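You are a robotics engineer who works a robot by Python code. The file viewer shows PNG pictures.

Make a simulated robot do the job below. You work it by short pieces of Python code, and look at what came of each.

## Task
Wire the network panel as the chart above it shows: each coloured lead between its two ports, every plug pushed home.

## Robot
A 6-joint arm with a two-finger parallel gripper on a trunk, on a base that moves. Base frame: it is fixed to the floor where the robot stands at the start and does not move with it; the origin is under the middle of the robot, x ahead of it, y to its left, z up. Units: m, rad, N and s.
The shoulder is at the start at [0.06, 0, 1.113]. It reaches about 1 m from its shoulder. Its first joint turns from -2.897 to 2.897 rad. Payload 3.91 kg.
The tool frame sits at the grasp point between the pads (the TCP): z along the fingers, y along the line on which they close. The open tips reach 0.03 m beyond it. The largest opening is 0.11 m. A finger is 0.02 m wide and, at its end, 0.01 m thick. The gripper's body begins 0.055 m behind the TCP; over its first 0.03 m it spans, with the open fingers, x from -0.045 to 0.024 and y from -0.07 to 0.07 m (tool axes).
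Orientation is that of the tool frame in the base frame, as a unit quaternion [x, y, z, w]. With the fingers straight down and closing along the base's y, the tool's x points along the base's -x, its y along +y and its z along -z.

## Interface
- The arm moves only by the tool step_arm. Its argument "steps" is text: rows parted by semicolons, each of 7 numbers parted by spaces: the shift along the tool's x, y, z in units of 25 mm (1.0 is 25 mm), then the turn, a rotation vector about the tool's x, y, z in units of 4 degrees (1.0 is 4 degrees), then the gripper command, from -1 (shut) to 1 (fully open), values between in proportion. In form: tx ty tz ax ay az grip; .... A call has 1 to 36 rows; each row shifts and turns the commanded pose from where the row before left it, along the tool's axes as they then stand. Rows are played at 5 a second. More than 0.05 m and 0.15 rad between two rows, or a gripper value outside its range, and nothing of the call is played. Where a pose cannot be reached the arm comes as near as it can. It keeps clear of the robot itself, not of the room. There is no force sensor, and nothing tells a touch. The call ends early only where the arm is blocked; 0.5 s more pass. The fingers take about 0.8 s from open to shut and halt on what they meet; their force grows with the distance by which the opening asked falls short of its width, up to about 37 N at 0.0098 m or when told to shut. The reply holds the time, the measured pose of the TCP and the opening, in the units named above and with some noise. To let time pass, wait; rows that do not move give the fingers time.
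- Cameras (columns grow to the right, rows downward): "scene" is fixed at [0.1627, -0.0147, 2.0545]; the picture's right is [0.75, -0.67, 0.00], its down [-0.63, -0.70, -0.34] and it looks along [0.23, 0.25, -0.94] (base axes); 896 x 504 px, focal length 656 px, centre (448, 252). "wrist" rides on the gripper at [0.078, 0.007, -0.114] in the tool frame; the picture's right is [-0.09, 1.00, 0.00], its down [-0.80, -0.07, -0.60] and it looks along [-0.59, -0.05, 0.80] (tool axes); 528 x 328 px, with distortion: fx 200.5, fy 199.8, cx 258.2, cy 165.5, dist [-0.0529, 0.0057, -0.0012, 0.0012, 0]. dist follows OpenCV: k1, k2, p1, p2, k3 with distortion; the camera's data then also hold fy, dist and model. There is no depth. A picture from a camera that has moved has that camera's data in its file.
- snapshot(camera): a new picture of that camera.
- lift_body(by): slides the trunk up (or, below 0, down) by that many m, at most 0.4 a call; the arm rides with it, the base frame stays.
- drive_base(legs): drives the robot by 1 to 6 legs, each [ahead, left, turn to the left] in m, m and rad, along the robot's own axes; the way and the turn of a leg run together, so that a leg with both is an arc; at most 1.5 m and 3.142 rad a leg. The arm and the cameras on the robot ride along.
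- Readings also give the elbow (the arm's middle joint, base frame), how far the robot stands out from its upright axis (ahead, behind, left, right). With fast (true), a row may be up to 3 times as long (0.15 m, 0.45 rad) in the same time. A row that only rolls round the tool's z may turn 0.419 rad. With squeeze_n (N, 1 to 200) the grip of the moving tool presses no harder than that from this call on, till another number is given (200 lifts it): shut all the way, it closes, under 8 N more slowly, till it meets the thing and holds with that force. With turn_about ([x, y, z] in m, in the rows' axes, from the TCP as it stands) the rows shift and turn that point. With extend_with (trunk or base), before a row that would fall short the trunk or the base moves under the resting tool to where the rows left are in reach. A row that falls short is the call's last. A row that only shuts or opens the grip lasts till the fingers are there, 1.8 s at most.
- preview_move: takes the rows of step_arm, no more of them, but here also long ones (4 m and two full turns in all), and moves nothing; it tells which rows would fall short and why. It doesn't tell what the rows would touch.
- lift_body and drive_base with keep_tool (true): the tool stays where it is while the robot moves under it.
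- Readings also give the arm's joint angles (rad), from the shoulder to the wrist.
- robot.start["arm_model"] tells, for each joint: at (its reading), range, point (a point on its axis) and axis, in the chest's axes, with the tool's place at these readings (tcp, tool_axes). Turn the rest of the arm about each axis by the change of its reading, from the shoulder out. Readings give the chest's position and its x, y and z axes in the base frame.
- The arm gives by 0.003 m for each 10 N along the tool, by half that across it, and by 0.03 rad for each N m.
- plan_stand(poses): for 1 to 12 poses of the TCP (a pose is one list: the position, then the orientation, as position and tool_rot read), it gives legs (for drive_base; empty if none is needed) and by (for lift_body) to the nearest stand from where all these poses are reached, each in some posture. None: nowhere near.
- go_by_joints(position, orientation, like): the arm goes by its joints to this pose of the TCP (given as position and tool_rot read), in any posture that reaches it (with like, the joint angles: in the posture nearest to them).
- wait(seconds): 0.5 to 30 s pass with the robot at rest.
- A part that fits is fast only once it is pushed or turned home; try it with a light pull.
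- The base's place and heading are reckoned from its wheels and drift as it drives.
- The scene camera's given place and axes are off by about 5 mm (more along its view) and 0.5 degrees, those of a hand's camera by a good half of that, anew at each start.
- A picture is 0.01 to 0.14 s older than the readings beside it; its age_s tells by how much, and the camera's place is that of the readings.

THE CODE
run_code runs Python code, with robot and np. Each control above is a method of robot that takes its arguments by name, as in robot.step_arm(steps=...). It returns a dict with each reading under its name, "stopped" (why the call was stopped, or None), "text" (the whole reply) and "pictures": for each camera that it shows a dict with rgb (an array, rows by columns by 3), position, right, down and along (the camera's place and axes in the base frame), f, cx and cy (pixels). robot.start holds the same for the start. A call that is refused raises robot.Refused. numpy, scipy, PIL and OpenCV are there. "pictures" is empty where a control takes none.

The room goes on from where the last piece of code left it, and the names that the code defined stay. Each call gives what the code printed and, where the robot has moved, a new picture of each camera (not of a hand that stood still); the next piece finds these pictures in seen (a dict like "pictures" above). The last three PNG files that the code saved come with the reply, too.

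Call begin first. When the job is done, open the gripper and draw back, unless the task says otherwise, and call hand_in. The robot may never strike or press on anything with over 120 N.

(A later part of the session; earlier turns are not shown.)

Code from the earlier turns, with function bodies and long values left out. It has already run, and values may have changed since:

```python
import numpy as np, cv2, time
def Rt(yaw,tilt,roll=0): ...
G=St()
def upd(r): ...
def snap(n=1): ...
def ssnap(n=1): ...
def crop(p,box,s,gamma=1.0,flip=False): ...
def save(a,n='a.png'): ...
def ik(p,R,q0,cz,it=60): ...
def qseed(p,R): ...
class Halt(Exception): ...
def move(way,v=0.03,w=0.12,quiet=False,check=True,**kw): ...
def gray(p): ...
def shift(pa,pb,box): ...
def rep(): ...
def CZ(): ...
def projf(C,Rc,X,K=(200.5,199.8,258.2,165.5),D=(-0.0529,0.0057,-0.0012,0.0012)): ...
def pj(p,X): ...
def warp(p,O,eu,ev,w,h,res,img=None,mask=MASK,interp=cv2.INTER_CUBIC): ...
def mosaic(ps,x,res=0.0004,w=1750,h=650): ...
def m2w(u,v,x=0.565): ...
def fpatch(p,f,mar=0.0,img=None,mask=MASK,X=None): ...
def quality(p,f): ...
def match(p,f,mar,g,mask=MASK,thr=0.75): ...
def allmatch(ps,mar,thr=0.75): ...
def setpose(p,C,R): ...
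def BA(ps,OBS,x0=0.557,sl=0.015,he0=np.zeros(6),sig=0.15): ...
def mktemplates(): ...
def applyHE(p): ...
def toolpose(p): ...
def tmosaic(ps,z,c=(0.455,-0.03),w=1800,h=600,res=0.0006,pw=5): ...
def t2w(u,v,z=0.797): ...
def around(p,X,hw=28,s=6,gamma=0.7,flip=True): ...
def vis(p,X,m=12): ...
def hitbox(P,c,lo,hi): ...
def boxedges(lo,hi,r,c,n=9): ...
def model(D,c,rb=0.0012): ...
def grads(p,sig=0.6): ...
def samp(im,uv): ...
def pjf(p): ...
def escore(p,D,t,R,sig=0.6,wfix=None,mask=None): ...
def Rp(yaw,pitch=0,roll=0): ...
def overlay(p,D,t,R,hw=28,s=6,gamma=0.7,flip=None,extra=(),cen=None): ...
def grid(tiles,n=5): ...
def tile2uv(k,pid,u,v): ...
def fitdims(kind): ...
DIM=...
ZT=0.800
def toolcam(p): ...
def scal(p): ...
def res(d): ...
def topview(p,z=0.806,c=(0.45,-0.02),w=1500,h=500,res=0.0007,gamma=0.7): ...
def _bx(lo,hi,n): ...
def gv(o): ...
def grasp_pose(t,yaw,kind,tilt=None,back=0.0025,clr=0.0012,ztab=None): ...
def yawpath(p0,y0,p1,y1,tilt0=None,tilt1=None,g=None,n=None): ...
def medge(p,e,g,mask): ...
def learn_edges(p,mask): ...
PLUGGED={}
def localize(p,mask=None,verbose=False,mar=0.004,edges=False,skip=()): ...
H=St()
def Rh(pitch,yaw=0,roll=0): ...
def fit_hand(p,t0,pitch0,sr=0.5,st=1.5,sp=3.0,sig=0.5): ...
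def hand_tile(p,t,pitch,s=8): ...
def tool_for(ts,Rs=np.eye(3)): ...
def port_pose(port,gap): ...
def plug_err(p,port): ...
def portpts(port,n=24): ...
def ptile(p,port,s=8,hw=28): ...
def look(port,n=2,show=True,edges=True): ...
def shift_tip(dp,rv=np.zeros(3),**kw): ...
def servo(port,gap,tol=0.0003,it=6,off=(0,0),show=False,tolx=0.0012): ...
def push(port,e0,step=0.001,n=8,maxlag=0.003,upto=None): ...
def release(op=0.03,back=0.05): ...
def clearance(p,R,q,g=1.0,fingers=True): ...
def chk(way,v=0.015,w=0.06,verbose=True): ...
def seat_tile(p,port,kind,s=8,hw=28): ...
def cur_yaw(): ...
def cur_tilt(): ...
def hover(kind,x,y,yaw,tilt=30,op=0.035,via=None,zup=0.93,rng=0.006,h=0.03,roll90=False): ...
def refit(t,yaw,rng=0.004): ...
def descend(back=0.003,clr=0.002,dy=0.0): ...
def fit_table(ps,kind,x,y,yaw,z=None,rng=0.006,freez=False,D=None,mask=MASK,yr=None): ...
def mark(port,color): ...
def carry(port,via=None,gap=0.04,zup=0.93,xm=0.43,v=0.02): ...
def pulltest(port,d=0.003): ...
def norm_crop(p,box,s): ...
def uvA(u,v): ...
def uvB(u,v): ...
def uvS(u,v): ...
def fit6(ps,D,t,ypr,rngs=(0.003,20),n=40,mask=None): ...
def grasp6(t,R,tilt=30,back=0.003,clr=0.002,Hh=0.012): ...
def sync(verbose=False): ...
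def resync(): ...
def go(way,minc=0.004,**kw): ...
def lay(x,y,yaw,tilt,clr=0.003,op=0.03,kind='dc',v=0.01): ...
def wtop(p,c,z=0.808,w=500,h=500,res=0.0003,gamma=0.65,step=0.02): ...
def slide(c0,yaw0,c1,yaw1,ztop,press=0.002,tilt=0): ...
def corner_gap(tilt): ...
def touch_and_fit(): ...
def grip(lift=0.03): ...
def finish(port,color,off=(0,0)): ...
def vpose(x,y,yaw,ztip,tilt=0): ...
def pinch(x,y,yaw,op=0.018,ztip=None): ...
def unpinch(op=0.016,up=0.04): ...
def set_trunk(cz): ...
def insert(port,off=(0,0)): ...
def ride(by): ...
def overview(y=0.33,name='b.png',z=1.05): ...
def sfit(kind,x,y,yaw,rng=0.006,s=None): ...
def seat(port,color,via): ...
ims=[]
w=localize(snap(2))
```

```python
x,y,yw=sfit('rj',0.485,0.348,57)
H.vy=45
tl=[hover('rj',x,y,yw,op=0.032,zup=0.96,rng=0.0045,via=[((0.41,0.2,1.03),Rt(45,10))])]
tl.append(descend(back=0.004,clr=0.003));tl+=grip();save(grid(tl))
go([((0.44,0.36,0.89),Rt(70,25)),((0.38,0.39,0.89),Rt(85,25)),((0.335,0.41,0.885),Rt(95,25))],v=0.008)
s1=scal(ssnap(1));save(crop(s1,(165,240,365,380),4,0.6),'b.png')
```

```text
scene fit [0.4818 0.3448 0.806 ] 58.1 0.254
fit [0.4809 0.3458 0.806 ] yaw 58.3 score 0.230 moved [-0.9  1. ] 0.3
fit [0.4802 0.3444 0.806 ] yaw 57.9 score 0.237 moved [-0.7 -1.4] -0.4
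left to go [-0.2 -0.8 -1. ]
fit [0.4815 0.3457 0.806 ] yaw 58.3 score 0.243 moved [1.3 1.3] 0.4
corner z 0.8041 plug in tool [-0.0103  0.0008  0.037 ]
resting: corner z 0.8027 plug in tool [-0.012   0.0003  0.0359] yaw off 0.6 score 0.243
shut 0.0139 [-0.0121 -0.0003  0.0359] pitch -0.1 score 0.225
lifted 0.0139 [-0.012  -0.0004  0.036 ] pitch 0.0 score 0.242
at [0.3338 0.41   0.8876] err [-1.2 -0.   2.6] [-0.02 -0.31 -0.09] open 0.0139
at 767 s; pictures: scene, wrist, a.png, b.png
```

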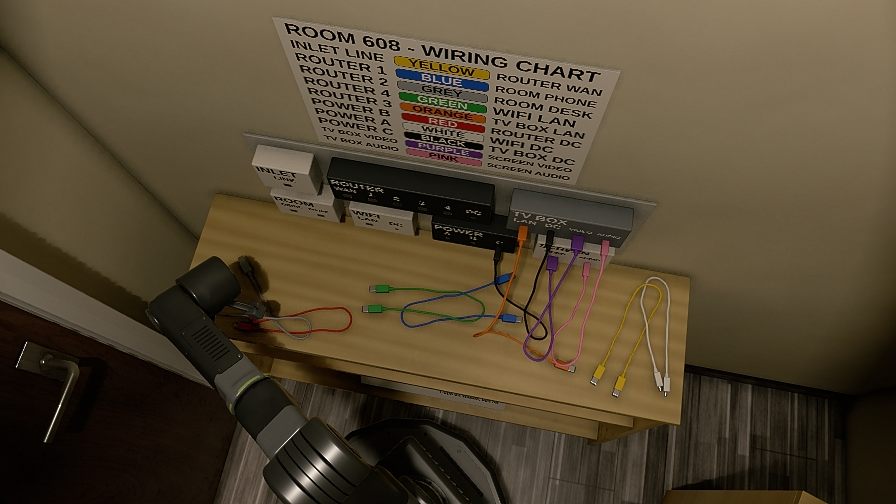

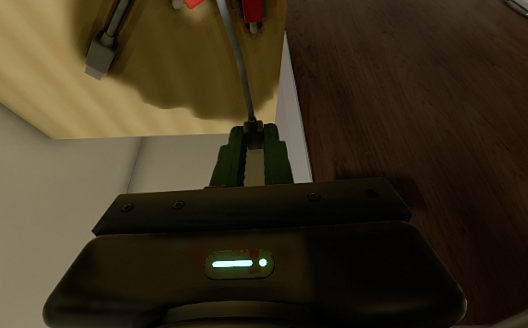

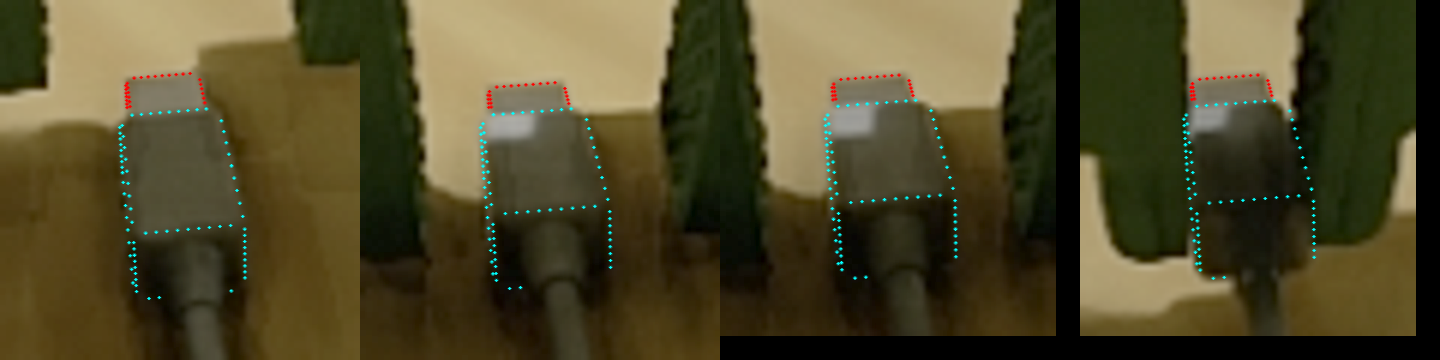

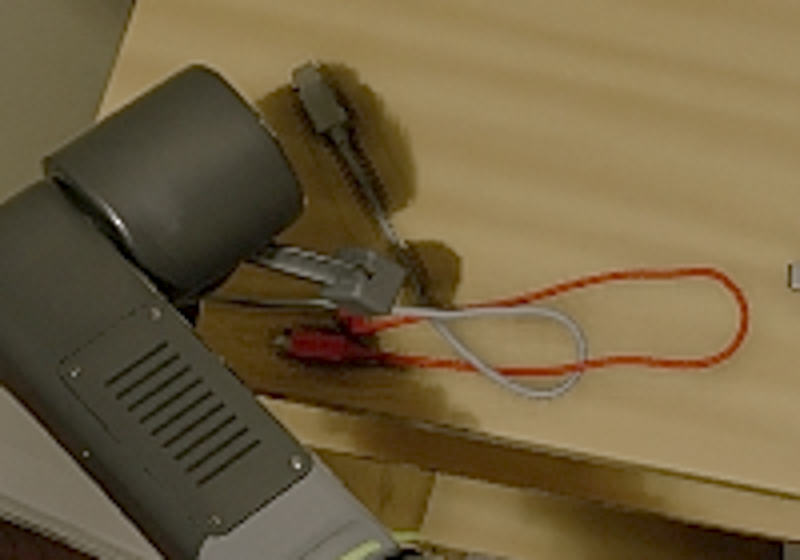

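```python
go([((0.315,0.42,0.87),Rt(100,28))],v=0.006,quiet=True)
lay(0.335,0.445,98,30,clr=0.004,kind='rj')
go([((0.36,0.33,0.93),Rt(90,5),gv(0.09))],quiet=True);w=localize(snap(2))
go([((0.40,0.15,1.0),Rt(60,5)),((0.40,-0.03,1.05),Rt(30,5))],quiet=True);H.s=scal(ssnap(2))
save(np.hstack([wtop(w,(0.38,0.30),z=0.803,w=600,h=550,res=0.0004),wtop(H.s,(0.42,0.29),z=0.803,w=850,h=550,res=0.0005,step=0.05)]))
```

```text
at 780 s; pictures: scene, wrist, a.png
```

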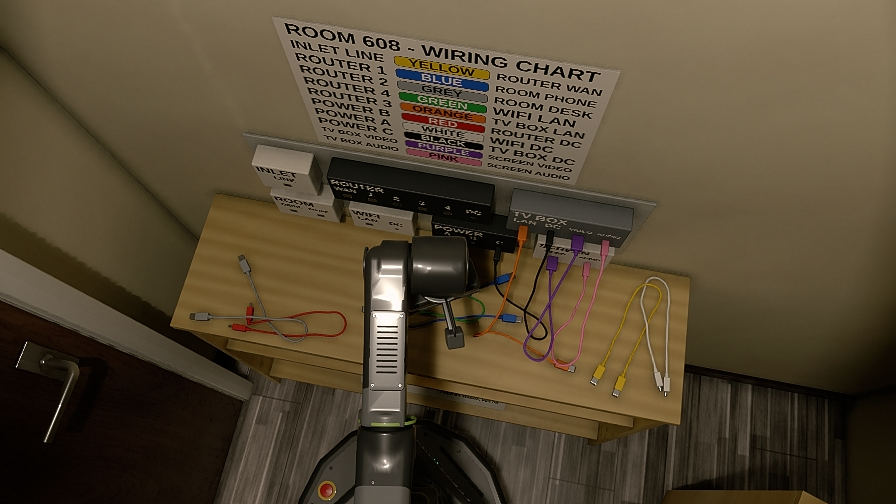

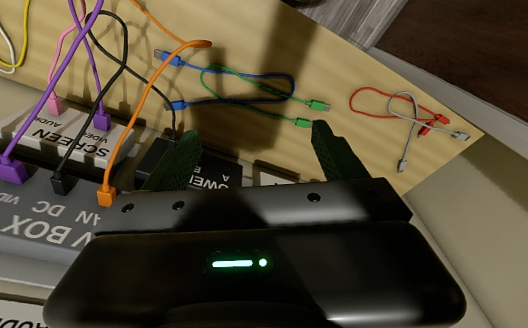

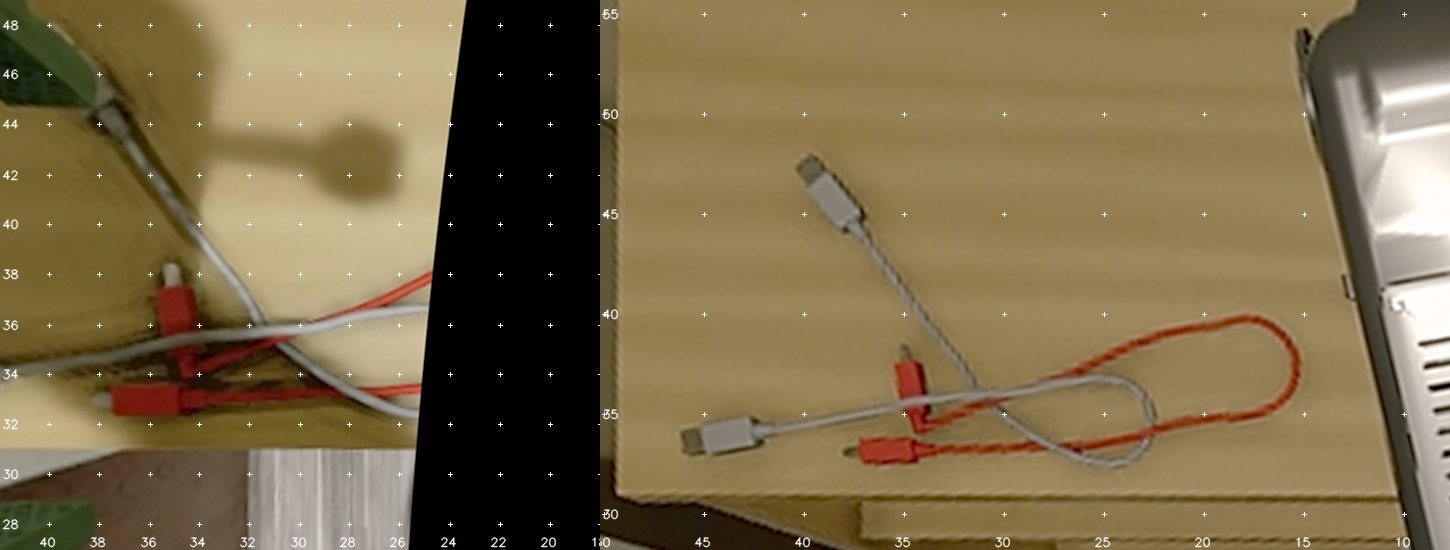

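```python
go([((0.41,0.2,1.0),Rt(15,5),gv(0.022)),vpose(0.374,0.349,8,0.86)],quiet=True);w=applyHE(snap(2))
t,yw,s=fit_table([w],'dc',0.376,0.3495,8,rng=0.003);print(t,yw,s)
save(np.hstack([wtop(w,(0.37,0.345),z=0.81,w=400,h=400,res=0.00025),np.pad(overlay(w,DIM['dc'],t,Rp(yw),30,6),((0,40),(0,0),(0,0)))]))
```

```text
[0.3745 0.3479 0.806 ] 9.452144653122238 0.27403512376208405
at 784 s; pictures: scene, wrist, a.png
```

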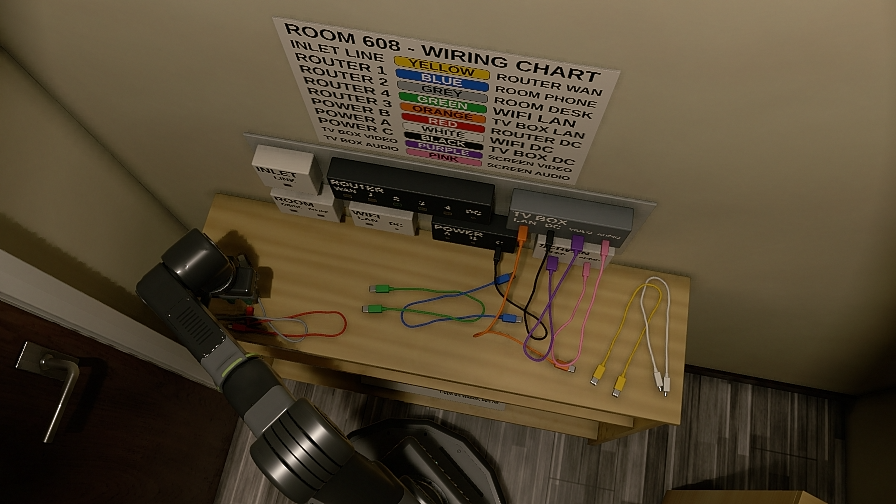

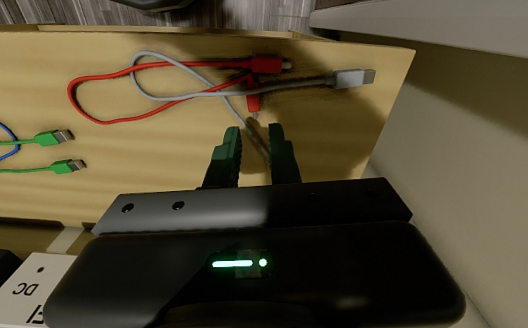

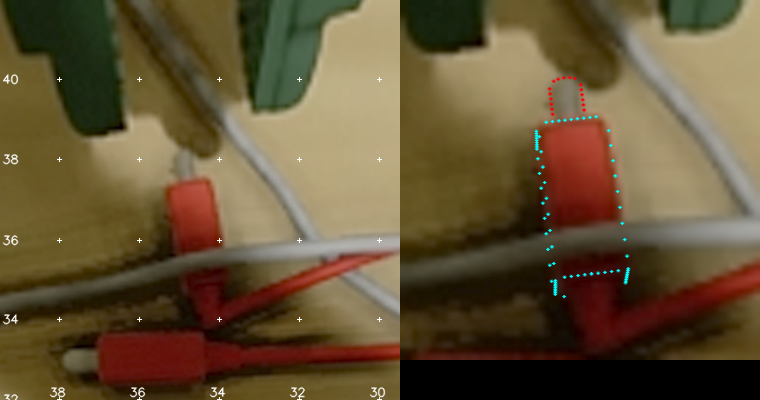

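```python
tl=pinch(0.371,0.3475,9,op=0.021,ztip=ZT+0.005)
if G.open>0.009:
    go([vpose(0.385,0.349,9,0.812),vpose(0.41,0.345,15,0.816),vpose(0.46,0.30,35,0.816),vpose(0.46,0.30,35,0.806)],v=0.004,w=0.04,quiet=True,minc=0.001)
    unpinch(0.026,0.06)
go([((0.43,0.28,0.93),Rt(35,5),gv(0.09))],quiet=True);w=localize(snap(2))
save(wtop(w,(0.40,0.29),z=0.803,w=800,h=550,res=0.0004))
```

```text
at [0.3713 0.3472 0.8343] err [ 0.3  -0.33 -0.7 ] [ 0.05  0.22 -0.13] open 0.0218
at [0.3717 0.3471 0.8341] err [ 0.74 -0.41 -0.9 ] [ 0.05  0.22 -0.13] open 0.0108
at [0.371  0.3468 0.841 ] err [ 0.   -0.73  0.  ] [ 0.05  0.22 -0.13] open 0.0108
at 801 s; pictures: scene, wrist, a.png
```

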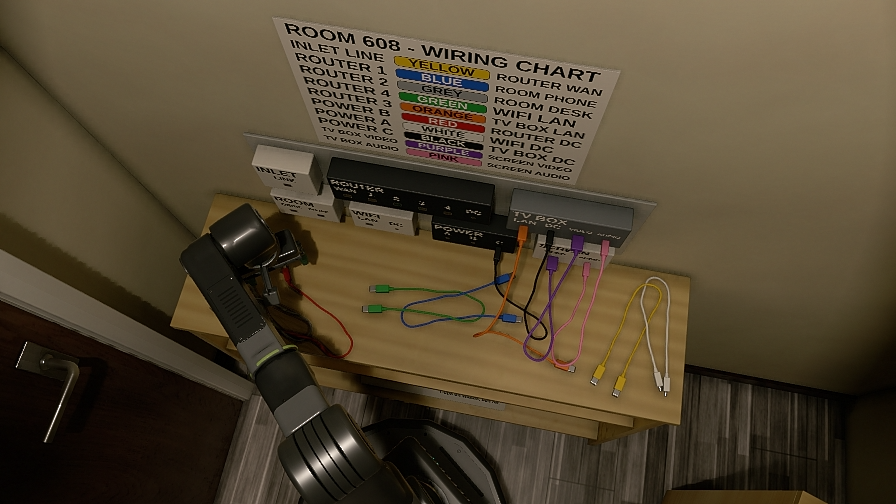

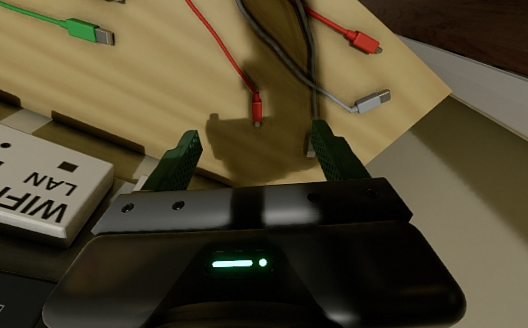

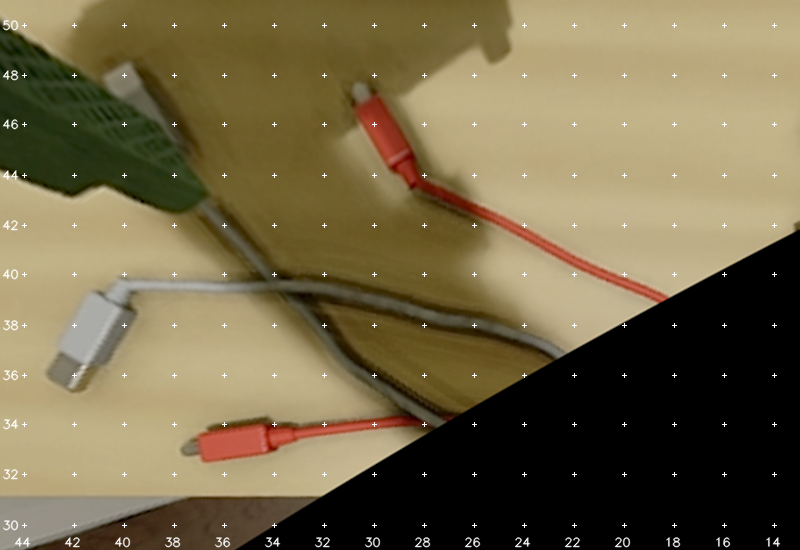

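```python
t,yw,s=fit_table([w],'dc',0.466,0.301,30,rng=0.005);print(t,yw,s)
tl=[hover('dc',t[0],t[1],yw,op=0.03,zup=0.92,rng=0.003)]
tl.append(descend(back=0.004,clr=0.003));tl+=grip();save(grid(tl),'b.png')
ims=[]
go([((0.45,0.2,0.90),Rt(10,22)),((0.43,0.05,0.93),Rt(-30,12))],v=0.008,quiet=True);ims.append(scal(ssnap(1)))
go([((0.42,-0.02,0.98),Rt(-45,10))],v=0.006,quiet=True);ims.append(scal(ssnap(1)))
go([((0.42,-0.04,1.05),Rt(-45,10))],v=0.005,quiet=True);ims.append(scal(ssnap(1)))
save(np.hstack([crop(q,(190,240,400,380),2.6,0.6) for q in ims]))
```

```text
[0.4653 0.3016 0.806 ] 31.655489636809836 0.34486835134576616
fit [0.4654 0.3026 0.806 ] yaw 30.8 score 0.276 moved [0.  1.1] -0.8
fit [0.4655 0.3009 0.806 ] yaw 28.7 score 0.265 moved [ 0.1 -1.7] -2.1
left to go [-1.1 -0.  -1.1]
fit [0.4632 0.3    0.806 ] yaw 29.3 score 0.261 moved [-2.3 -0.9] 0.6
corner z 0.8020 plug in tool [-0.0079  0.0001  0.0331]
resting: corner z 0.8023 plug in tool [-0.0092 -0.0014  0.0341] yaw off -2.4 score 0.255
shut 0.0107 [-0.0089 -0.0002  0.0344] pitch -0.5 score 0.246
lifted 0.0107 [-0.0089 -0.0002  0.0344] pitch -0.5 score 0.277
at 826 s; pictures: scene, wrist, b.png, a.png
```

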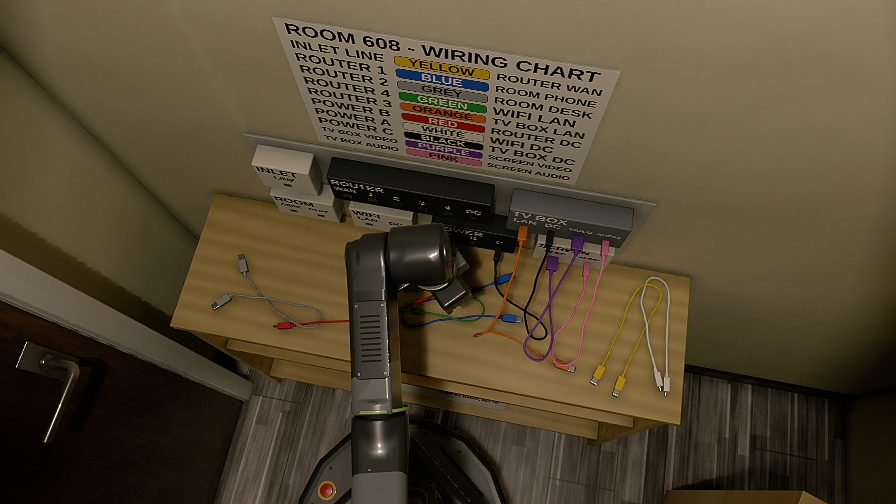

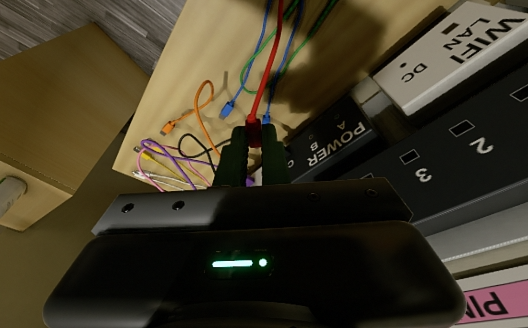

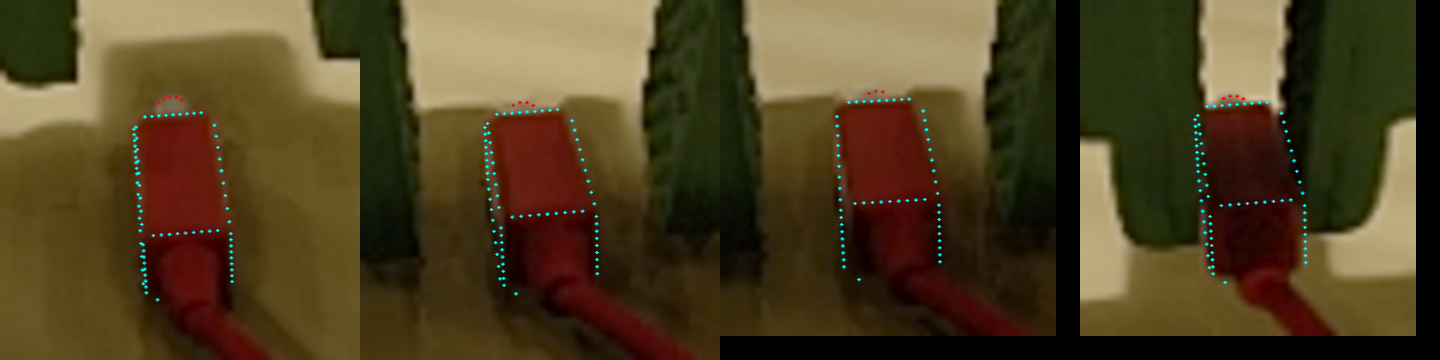

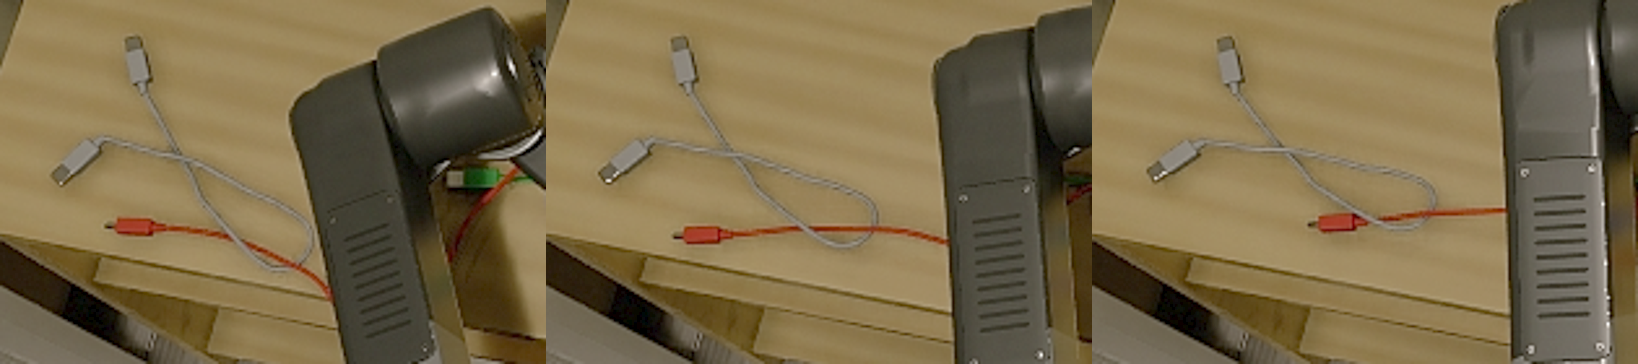

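```python
ims=[]
go([((0.41,-0.07,1.09),Rt(-50,12))],v=0.004,quiet=True);ims.append(scal(ssnap(1)))
go([((0.40,-0.12,1.10),Rt(-50,12))],v=0.004,quiet=True);ims.append(scal(ssnap(1)))
go([((0.39,-0.17,1.10),Rt(-50,12))],v=0.004,quiet=True);ims.append(scal(ssnap(1)))
save(np.hstack([crop(q,(200,240,410,380),2.6,0.6) for q in ims]))
```

```text
at 835 s; pictures: scene, wrist, a.png
```

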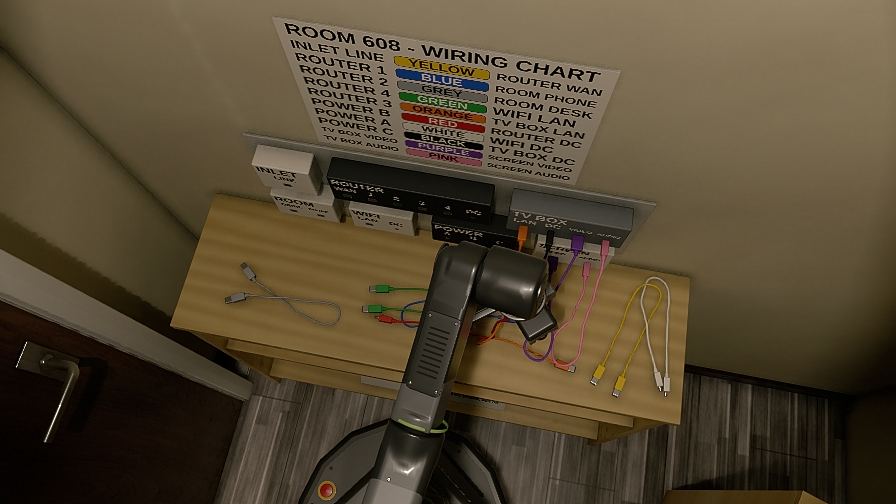

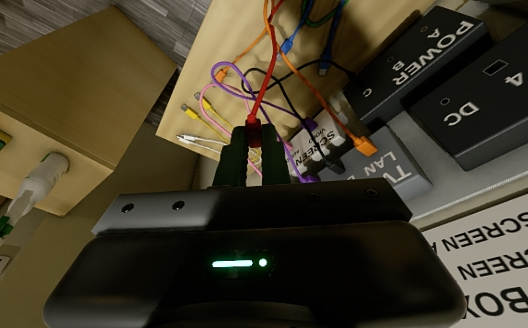

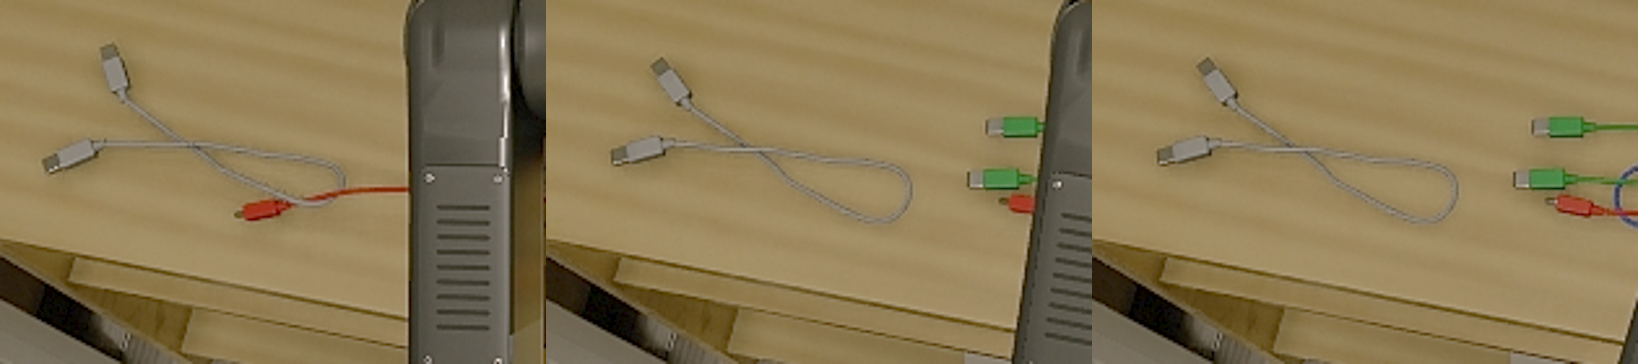

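```python
go([((0.39,-0.05,1.11),Rt(-30,10))],v=0.01,quiet=True)
ride(0.04)
go(yawpath(G.cp,-30,(0.375,0.12,1.14),85,10,8),v=0.008,w=0.05,quiet=True)
ride(0.085);w0=applyHE(snap(1))
go([((0.34,0.20,1.225),Rt(90,5))],v=0.005,quiet=True);upd(robot.wait(seconds=1.5));w1=applyHE(snap(1));s1=scal(ssnap(1))
save(np.hstack([crop(q,(180,0,330,130),3.5,0.6,True) for q in(w0,w1)]+[crop(s1,(290,250,440,380),3.5,0.6)]))
```

```text
at 860 s; pictures: scene, wrist, a.png
```

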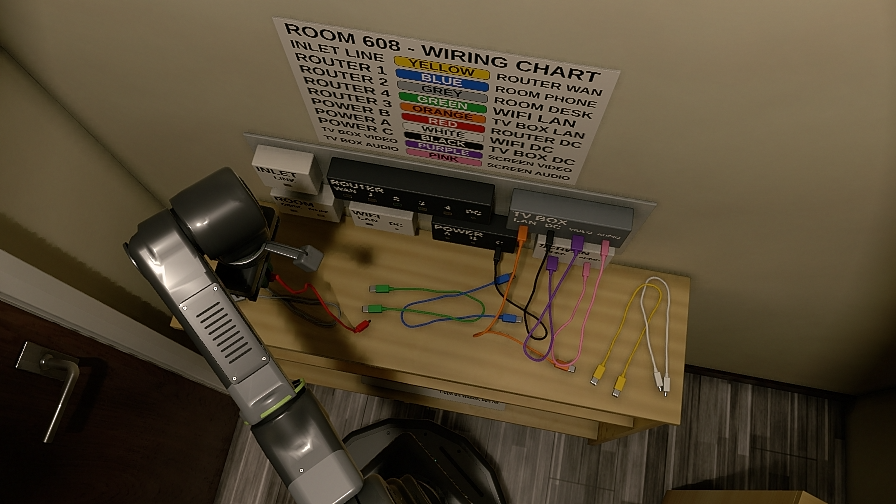

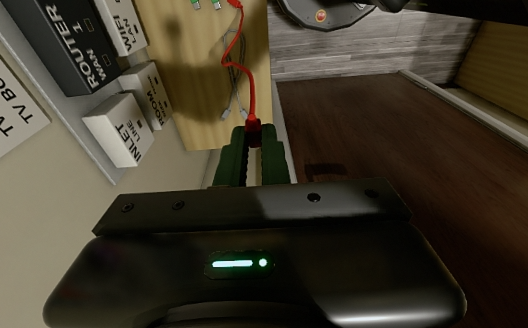

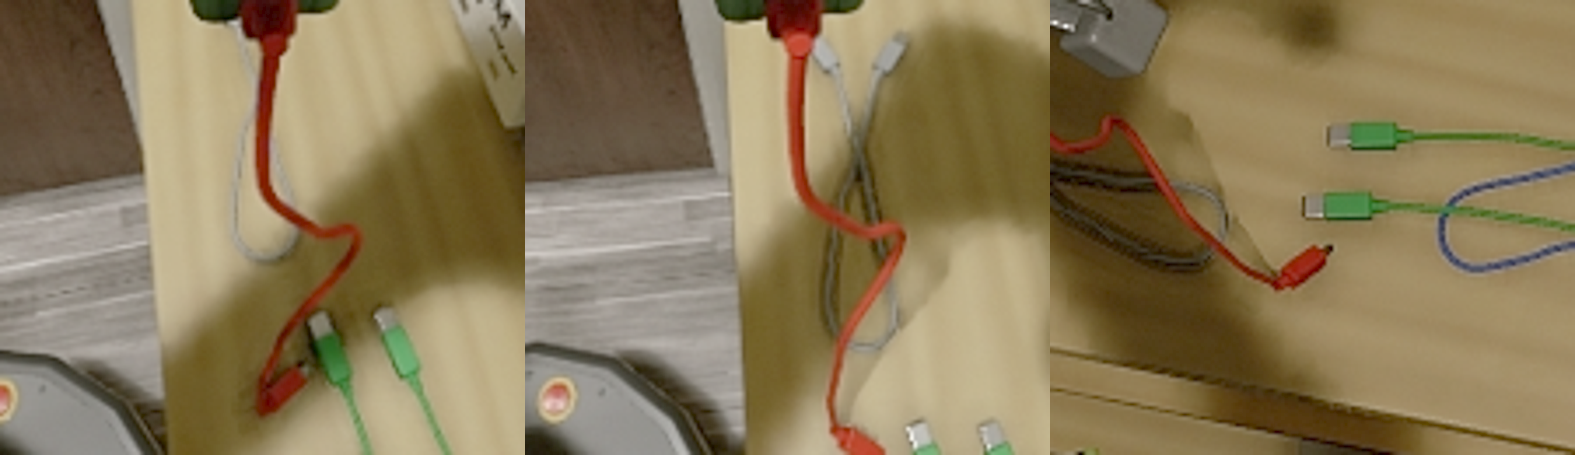

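```python
ride(0.03)
go([((0.335,0.21,1.255),Rt(90,5))],v=0.004,quiet=True);upd(robot.wait(seconds=1.5));s0=scal(ssnap(1))
go([((0.335,0.16,1.235),Rt(88,5)),((0.335,0.08,1.19),Rt(80,5)),((0.345,0.02,1.13),Rt(60,8))],v=0.005,w=0.04,quiet=True);s1=scal(ssnap(1))
set_trunk(0.78)
go([((0.40,-0.02,1.06),Rt(30,15)),((0.455,-0.05,0.99),Rt(5,25))],v=0.008,w=0.05,quiet=True);s2=scal(ssnap(1))
save(np.hstack([crop(q,(320,270,520,400),2.7,0.6) for q in(s0,s1,s2)]))
```

```text
trunk 0.781 [-0.983 -0.031  0.     1.091  0.093  1.97  -0.667]
at 884 s; pictures: scene, wrist, a.png
```

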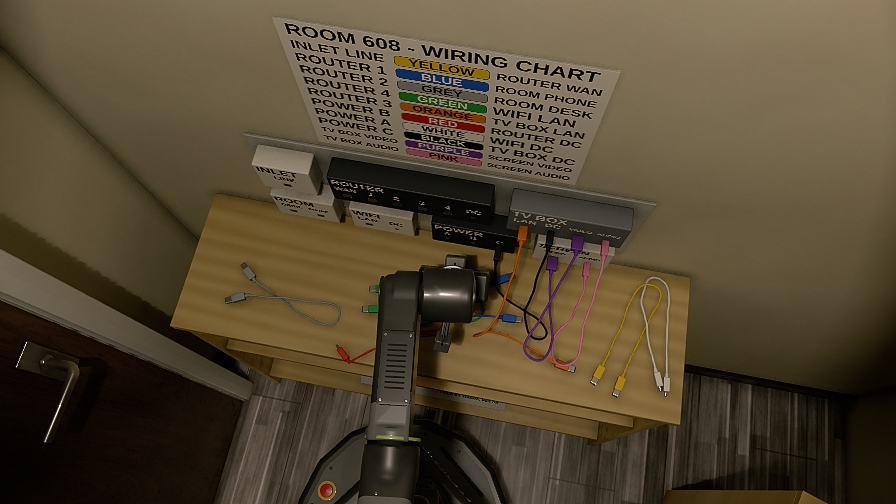

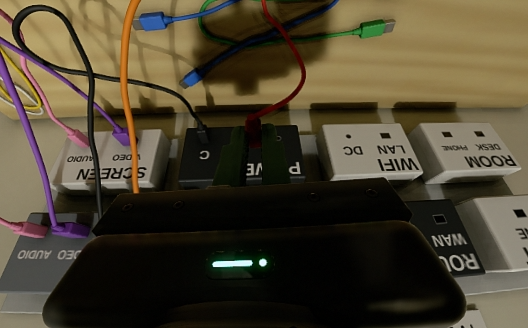

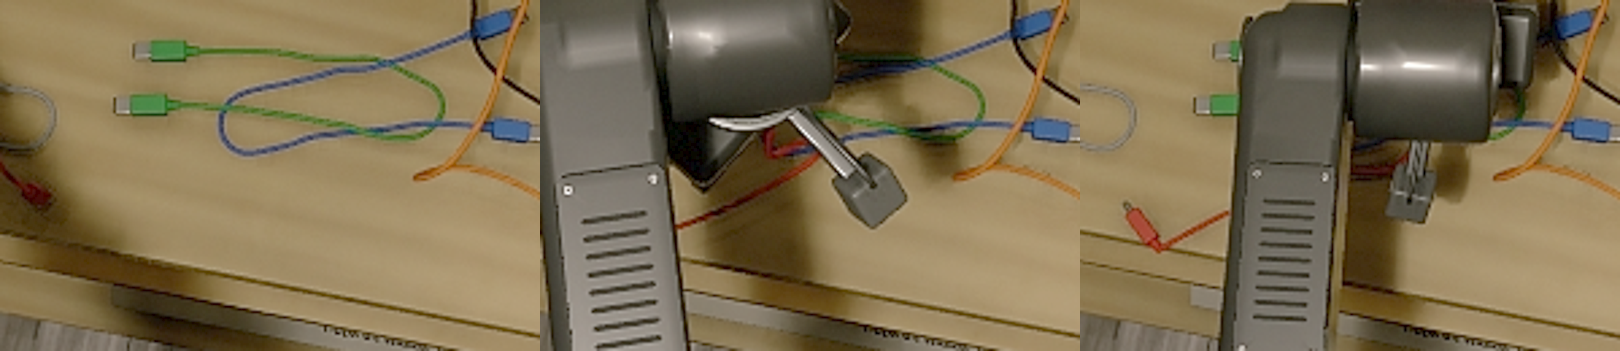

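```python
go([((0.44,0.03,1.08),Rt(5,15)),((0.43,0.10,1.12),Rt(5,10))],v=0.008,quiet=True)
ride(0.17);print(G.p)
go([((0.505,0.18,1.29),Rt(5,8))],v=0.004,quiet=True);upd(robot.wait(seconds=2));w0=applyHE(snap(1));s0=scal(ssnap(1))
ride(-0.045);upd(robot.wait(seconds=1));w1=applyHE(snap(1))
save(np.hstack([crop(q,(180,0,330,130),3.5,0.6,True) for q in(w0,w1)]+[crop(s0,(270,230,420,360),3.5,0.6)]))
```

```text
[0.4319 0.0986 1.2873]
at 905 s; pictures: scene, wrist, a.png
```

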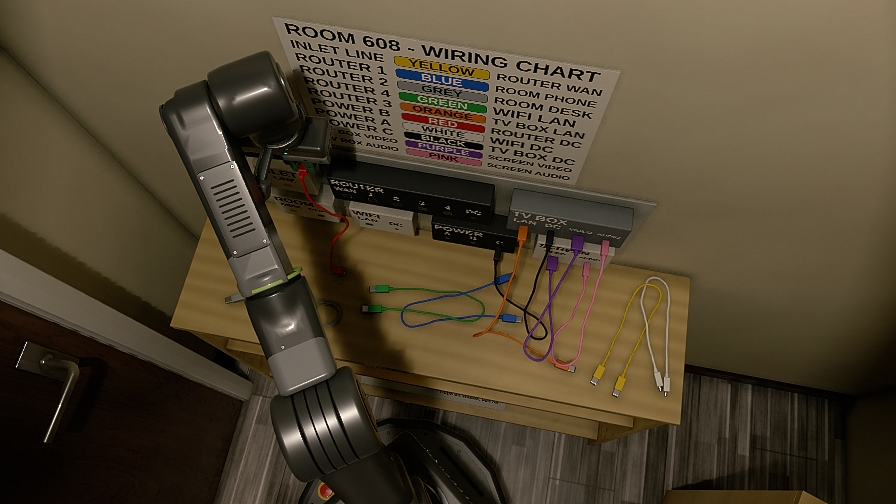

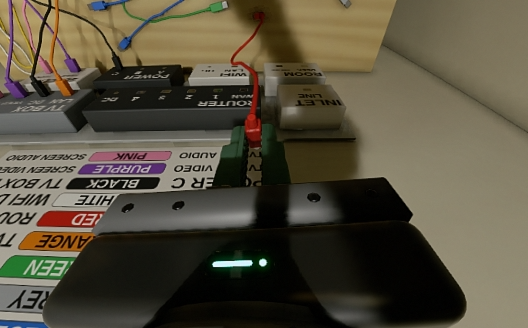

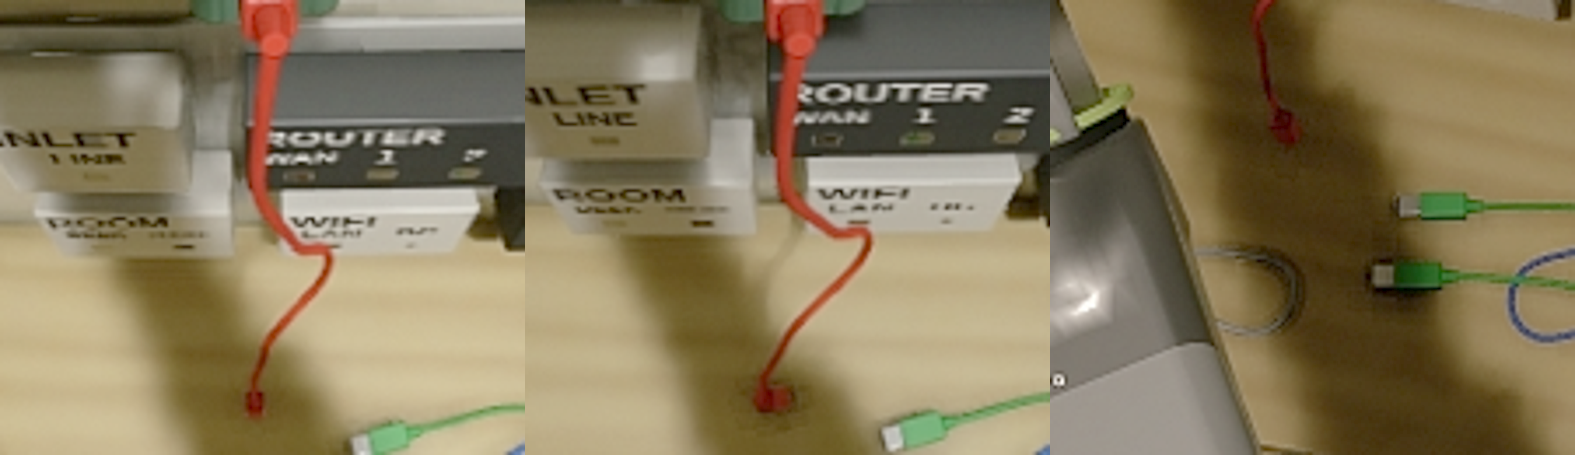

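```python
go([((0.49,0.16,1.255),Rt(5,8)),((0.48,0.08,1.225),Rt(5,8)),((0.465,-0.01,1.16),Rt(5,10)),((0.46,-0.04,1.10),Rt(3,15))],v=0.005,quiet=True);s1=scal(ssnap(1))
set_trunk(0.75)
go([((0.46,-0.055,0.99),Rt(0,25))],v=0.008,quiet=True);s2=scal(ssnap(1))
tl=[carry('PB',via=[])];s3=scal(ssnap(1))
save(np.hstack([crop(q,(270,230,470,370),2.7,0.6) for q in(s1,s2,s3)]));save(grid(tl),'b.png')
```

```text
trunk 0.751 [-0.803  0.14   0.     0.969 -0.028  1.773  0.099]
loc 6 0 rms 0.92 [ 0.03 -0.56 -0.2 ] [0.02 0.1  0.15]
['R1', 'WLAN', 'lWLAN', 'WDC', 't9', 't10'] 20
in hand 0.0107 [-0.009  -0.0004  0.0344] pitch -0.8 score 0.208 change [ 0.05 -0.34 -0.14 -0.4 ]
at 927 s; pictures: scene, wrist, a.png, b.png
```

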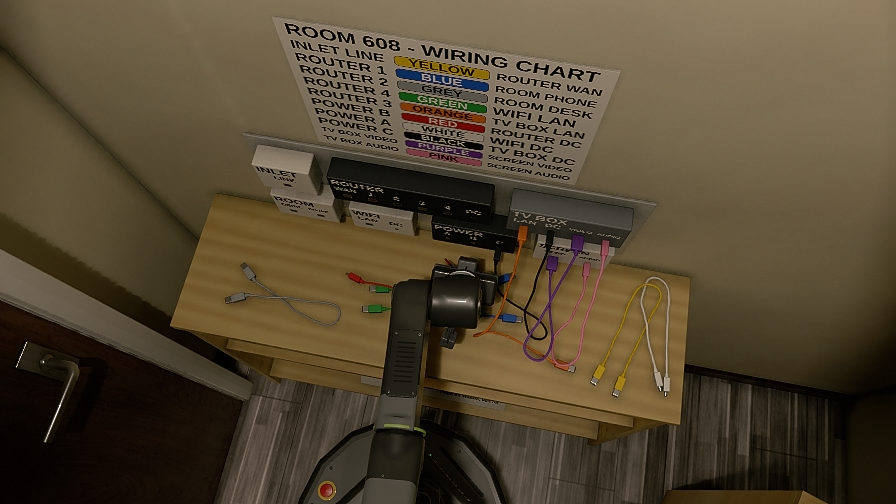

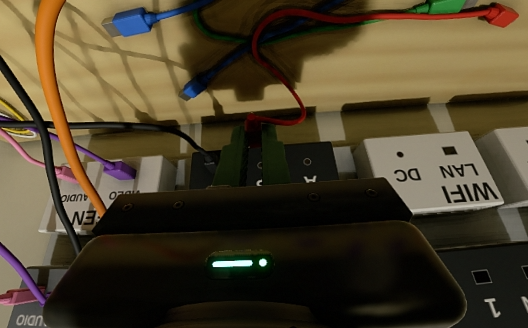

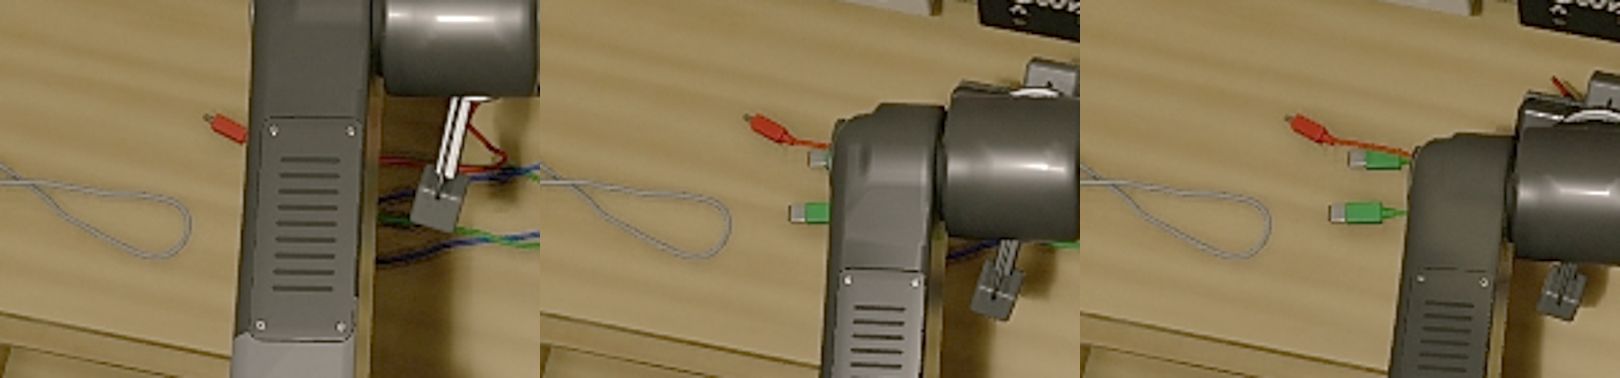

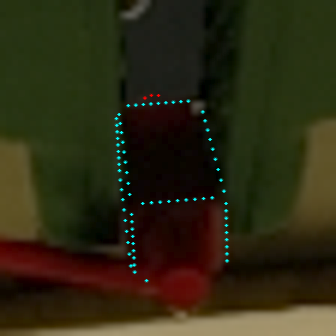

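```python
pB,e,a=servo('PB',0.012,tol=0.0005);tl=[ptile(pB,'PB',6)]
tl+=finish('PB','red');save(grid(tl))
if 'PB' in PLUGGED: overview(z=1.08,y=0.37)
```

```text
servo 4 tip err [-11.43   0.45  -0.32] ang [ 0.4  0.  -0. ] sd [0.12 0.07 0.11] n 6 17 rms 0.9
servo 2 tip err [-2.42 -0.32  0.22] ang [ 0.3 -0.  -0.1] sd [0.05 0.05 0.03] n 10 17 rms 0.9
depth/lag -1.2/-0.0(-0.0,0.3) -0.3/0.3(0.0,0.4) 0.4/0.8(0.0,0.3) 1.0/1.4(0.0,0.4) 1.9/1.7(0.1,0.3) 2.7/2.0(0.1,0.3) 3.0/2.9(0.1,0.3) 3.6/4.0(0.0,0.3) 5.9/3.2(0.1,0.3) 7.5/3.3(0.1,0.3) 8.0/4.4(0.1,0.3) 8.0/6.0(0.1,0.3)
in hand [-0.0088 -0.0005  0.0346] pitch -0.6 change [ 0.07 -0.4   0.12 -0.31] ang [ 0.2  0.6 -0.3] n 8 14
home
pull test: 7.9 -> 7.9 -> 8.0
released; plugged: 8
at 959 s; pictures: scene, wrist, a.png, b.png
```

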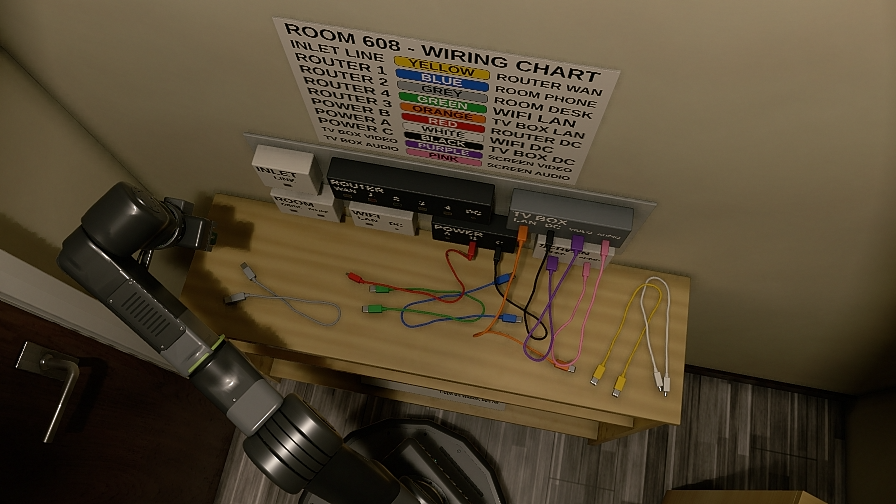

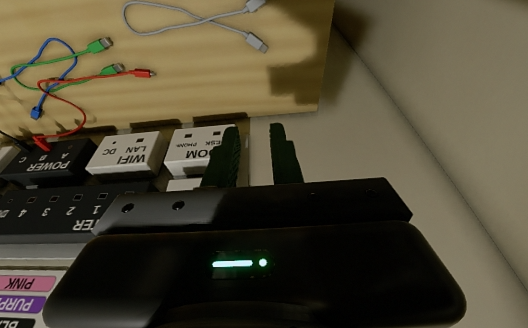

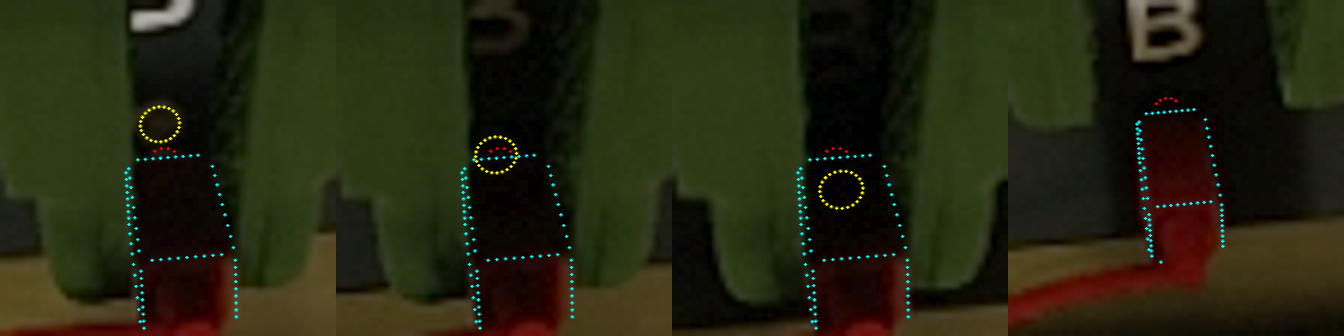

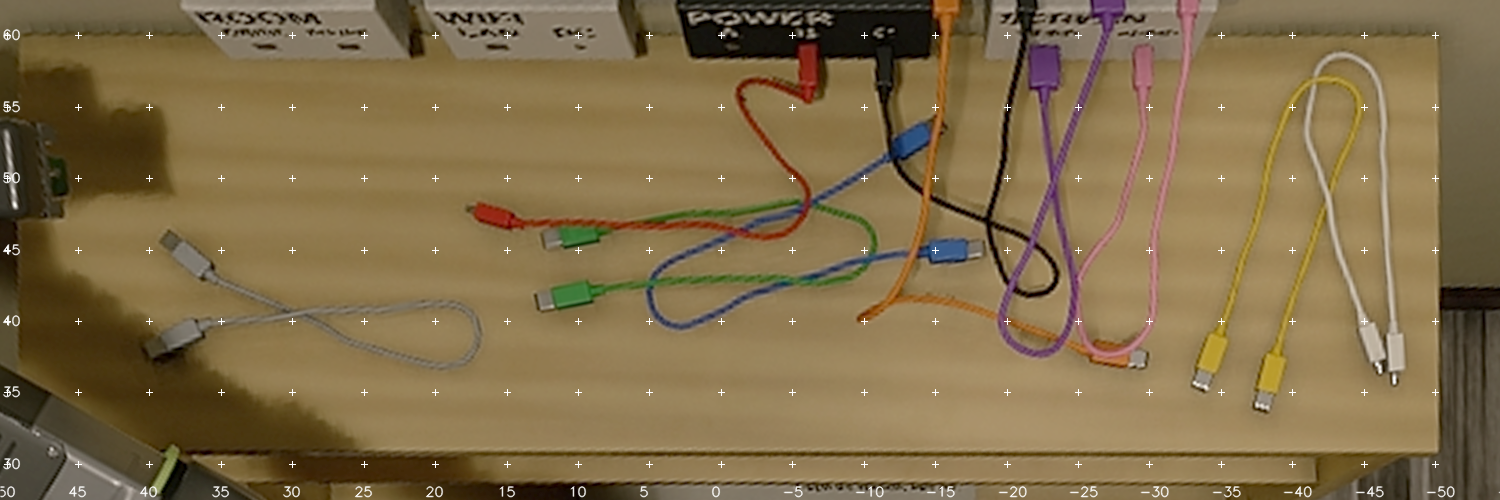

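```python
x,y,yw=sfit('dc',0.479,0.172,70)
tl=[hover('dc',x,y,yw,op=0.03,zup=0.96,rng=0.0045)]
tl.append(descend(back=0.004,clr=0.003));tl+=grip();save(grid(tl),'b.png')
go([((0.44,0.12,0.93),Rt(50,20)),((0.40,0.0,1.03),Rt(10,18)),((0.41,-0.05,1.06),Rt(0,20))],v=0.01,quiet=True);s1=scal(ssnap(1))
tl=[carry('RDC',via=[])];save(grid(tl))
```

```text
scene fit [0.4769 0.1705 0.806 ] 72.8 0.364
fit [0.4777 0.1734 0.806 ] yaw 70.4 score 0.298 moved [0.8 2.9] -2.4
fit [0.4762 0.1726 0.806 ] yaw 71.4 score 0.294 moved [-1.5 -0.8] 1.1
left to go [-0.2 -1.2 -1.6]
fit [0.4753 0.1713 0.806 ] yaw 71.1 score 0.308 moved [-0.8 -1.4] -0.3
corner z 0.8017 plug in tool [-0.0099  0.0005  0.0339]
resting: corner z 0.8018 plug in tool [-0.0107  0.0006  0.0351] yaw off -0.1 score 0.316
shut 0.0107 [-0.0111 -0.0006  0.0352] pitch -2.8 score 0.256
lifted 0.0107 [-0.0111 -0.0005  0.0355] pitch -5.4 score 0.275
PLUG MOVED IN HAND
loc 23 0 rms 0.72 [ 0.2  -0.08  0.11] [-0.02 -0.02 -0.04]
['WAN', 'lWAN', 'R1', 'lR1', 'R2', 'R3', 'lTAUD', 'PHONE', 'lPHONE', 'WLAN', 'lWLAN', 'WDC', 'lWDC', 'lPA', 'lPC', 'lSVID', 'lSAUD', 't3', 't4', 't9', 't10', 't11', 't12'] 25
in hand 0.0107 [-0.0112 -0.0005  0.0353] pitch -3.5 score 0.239 change [ 0.06 -0.39  0.31  0.95]
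at 982 s; pictures: scene, wrist, b.png, a.png
```

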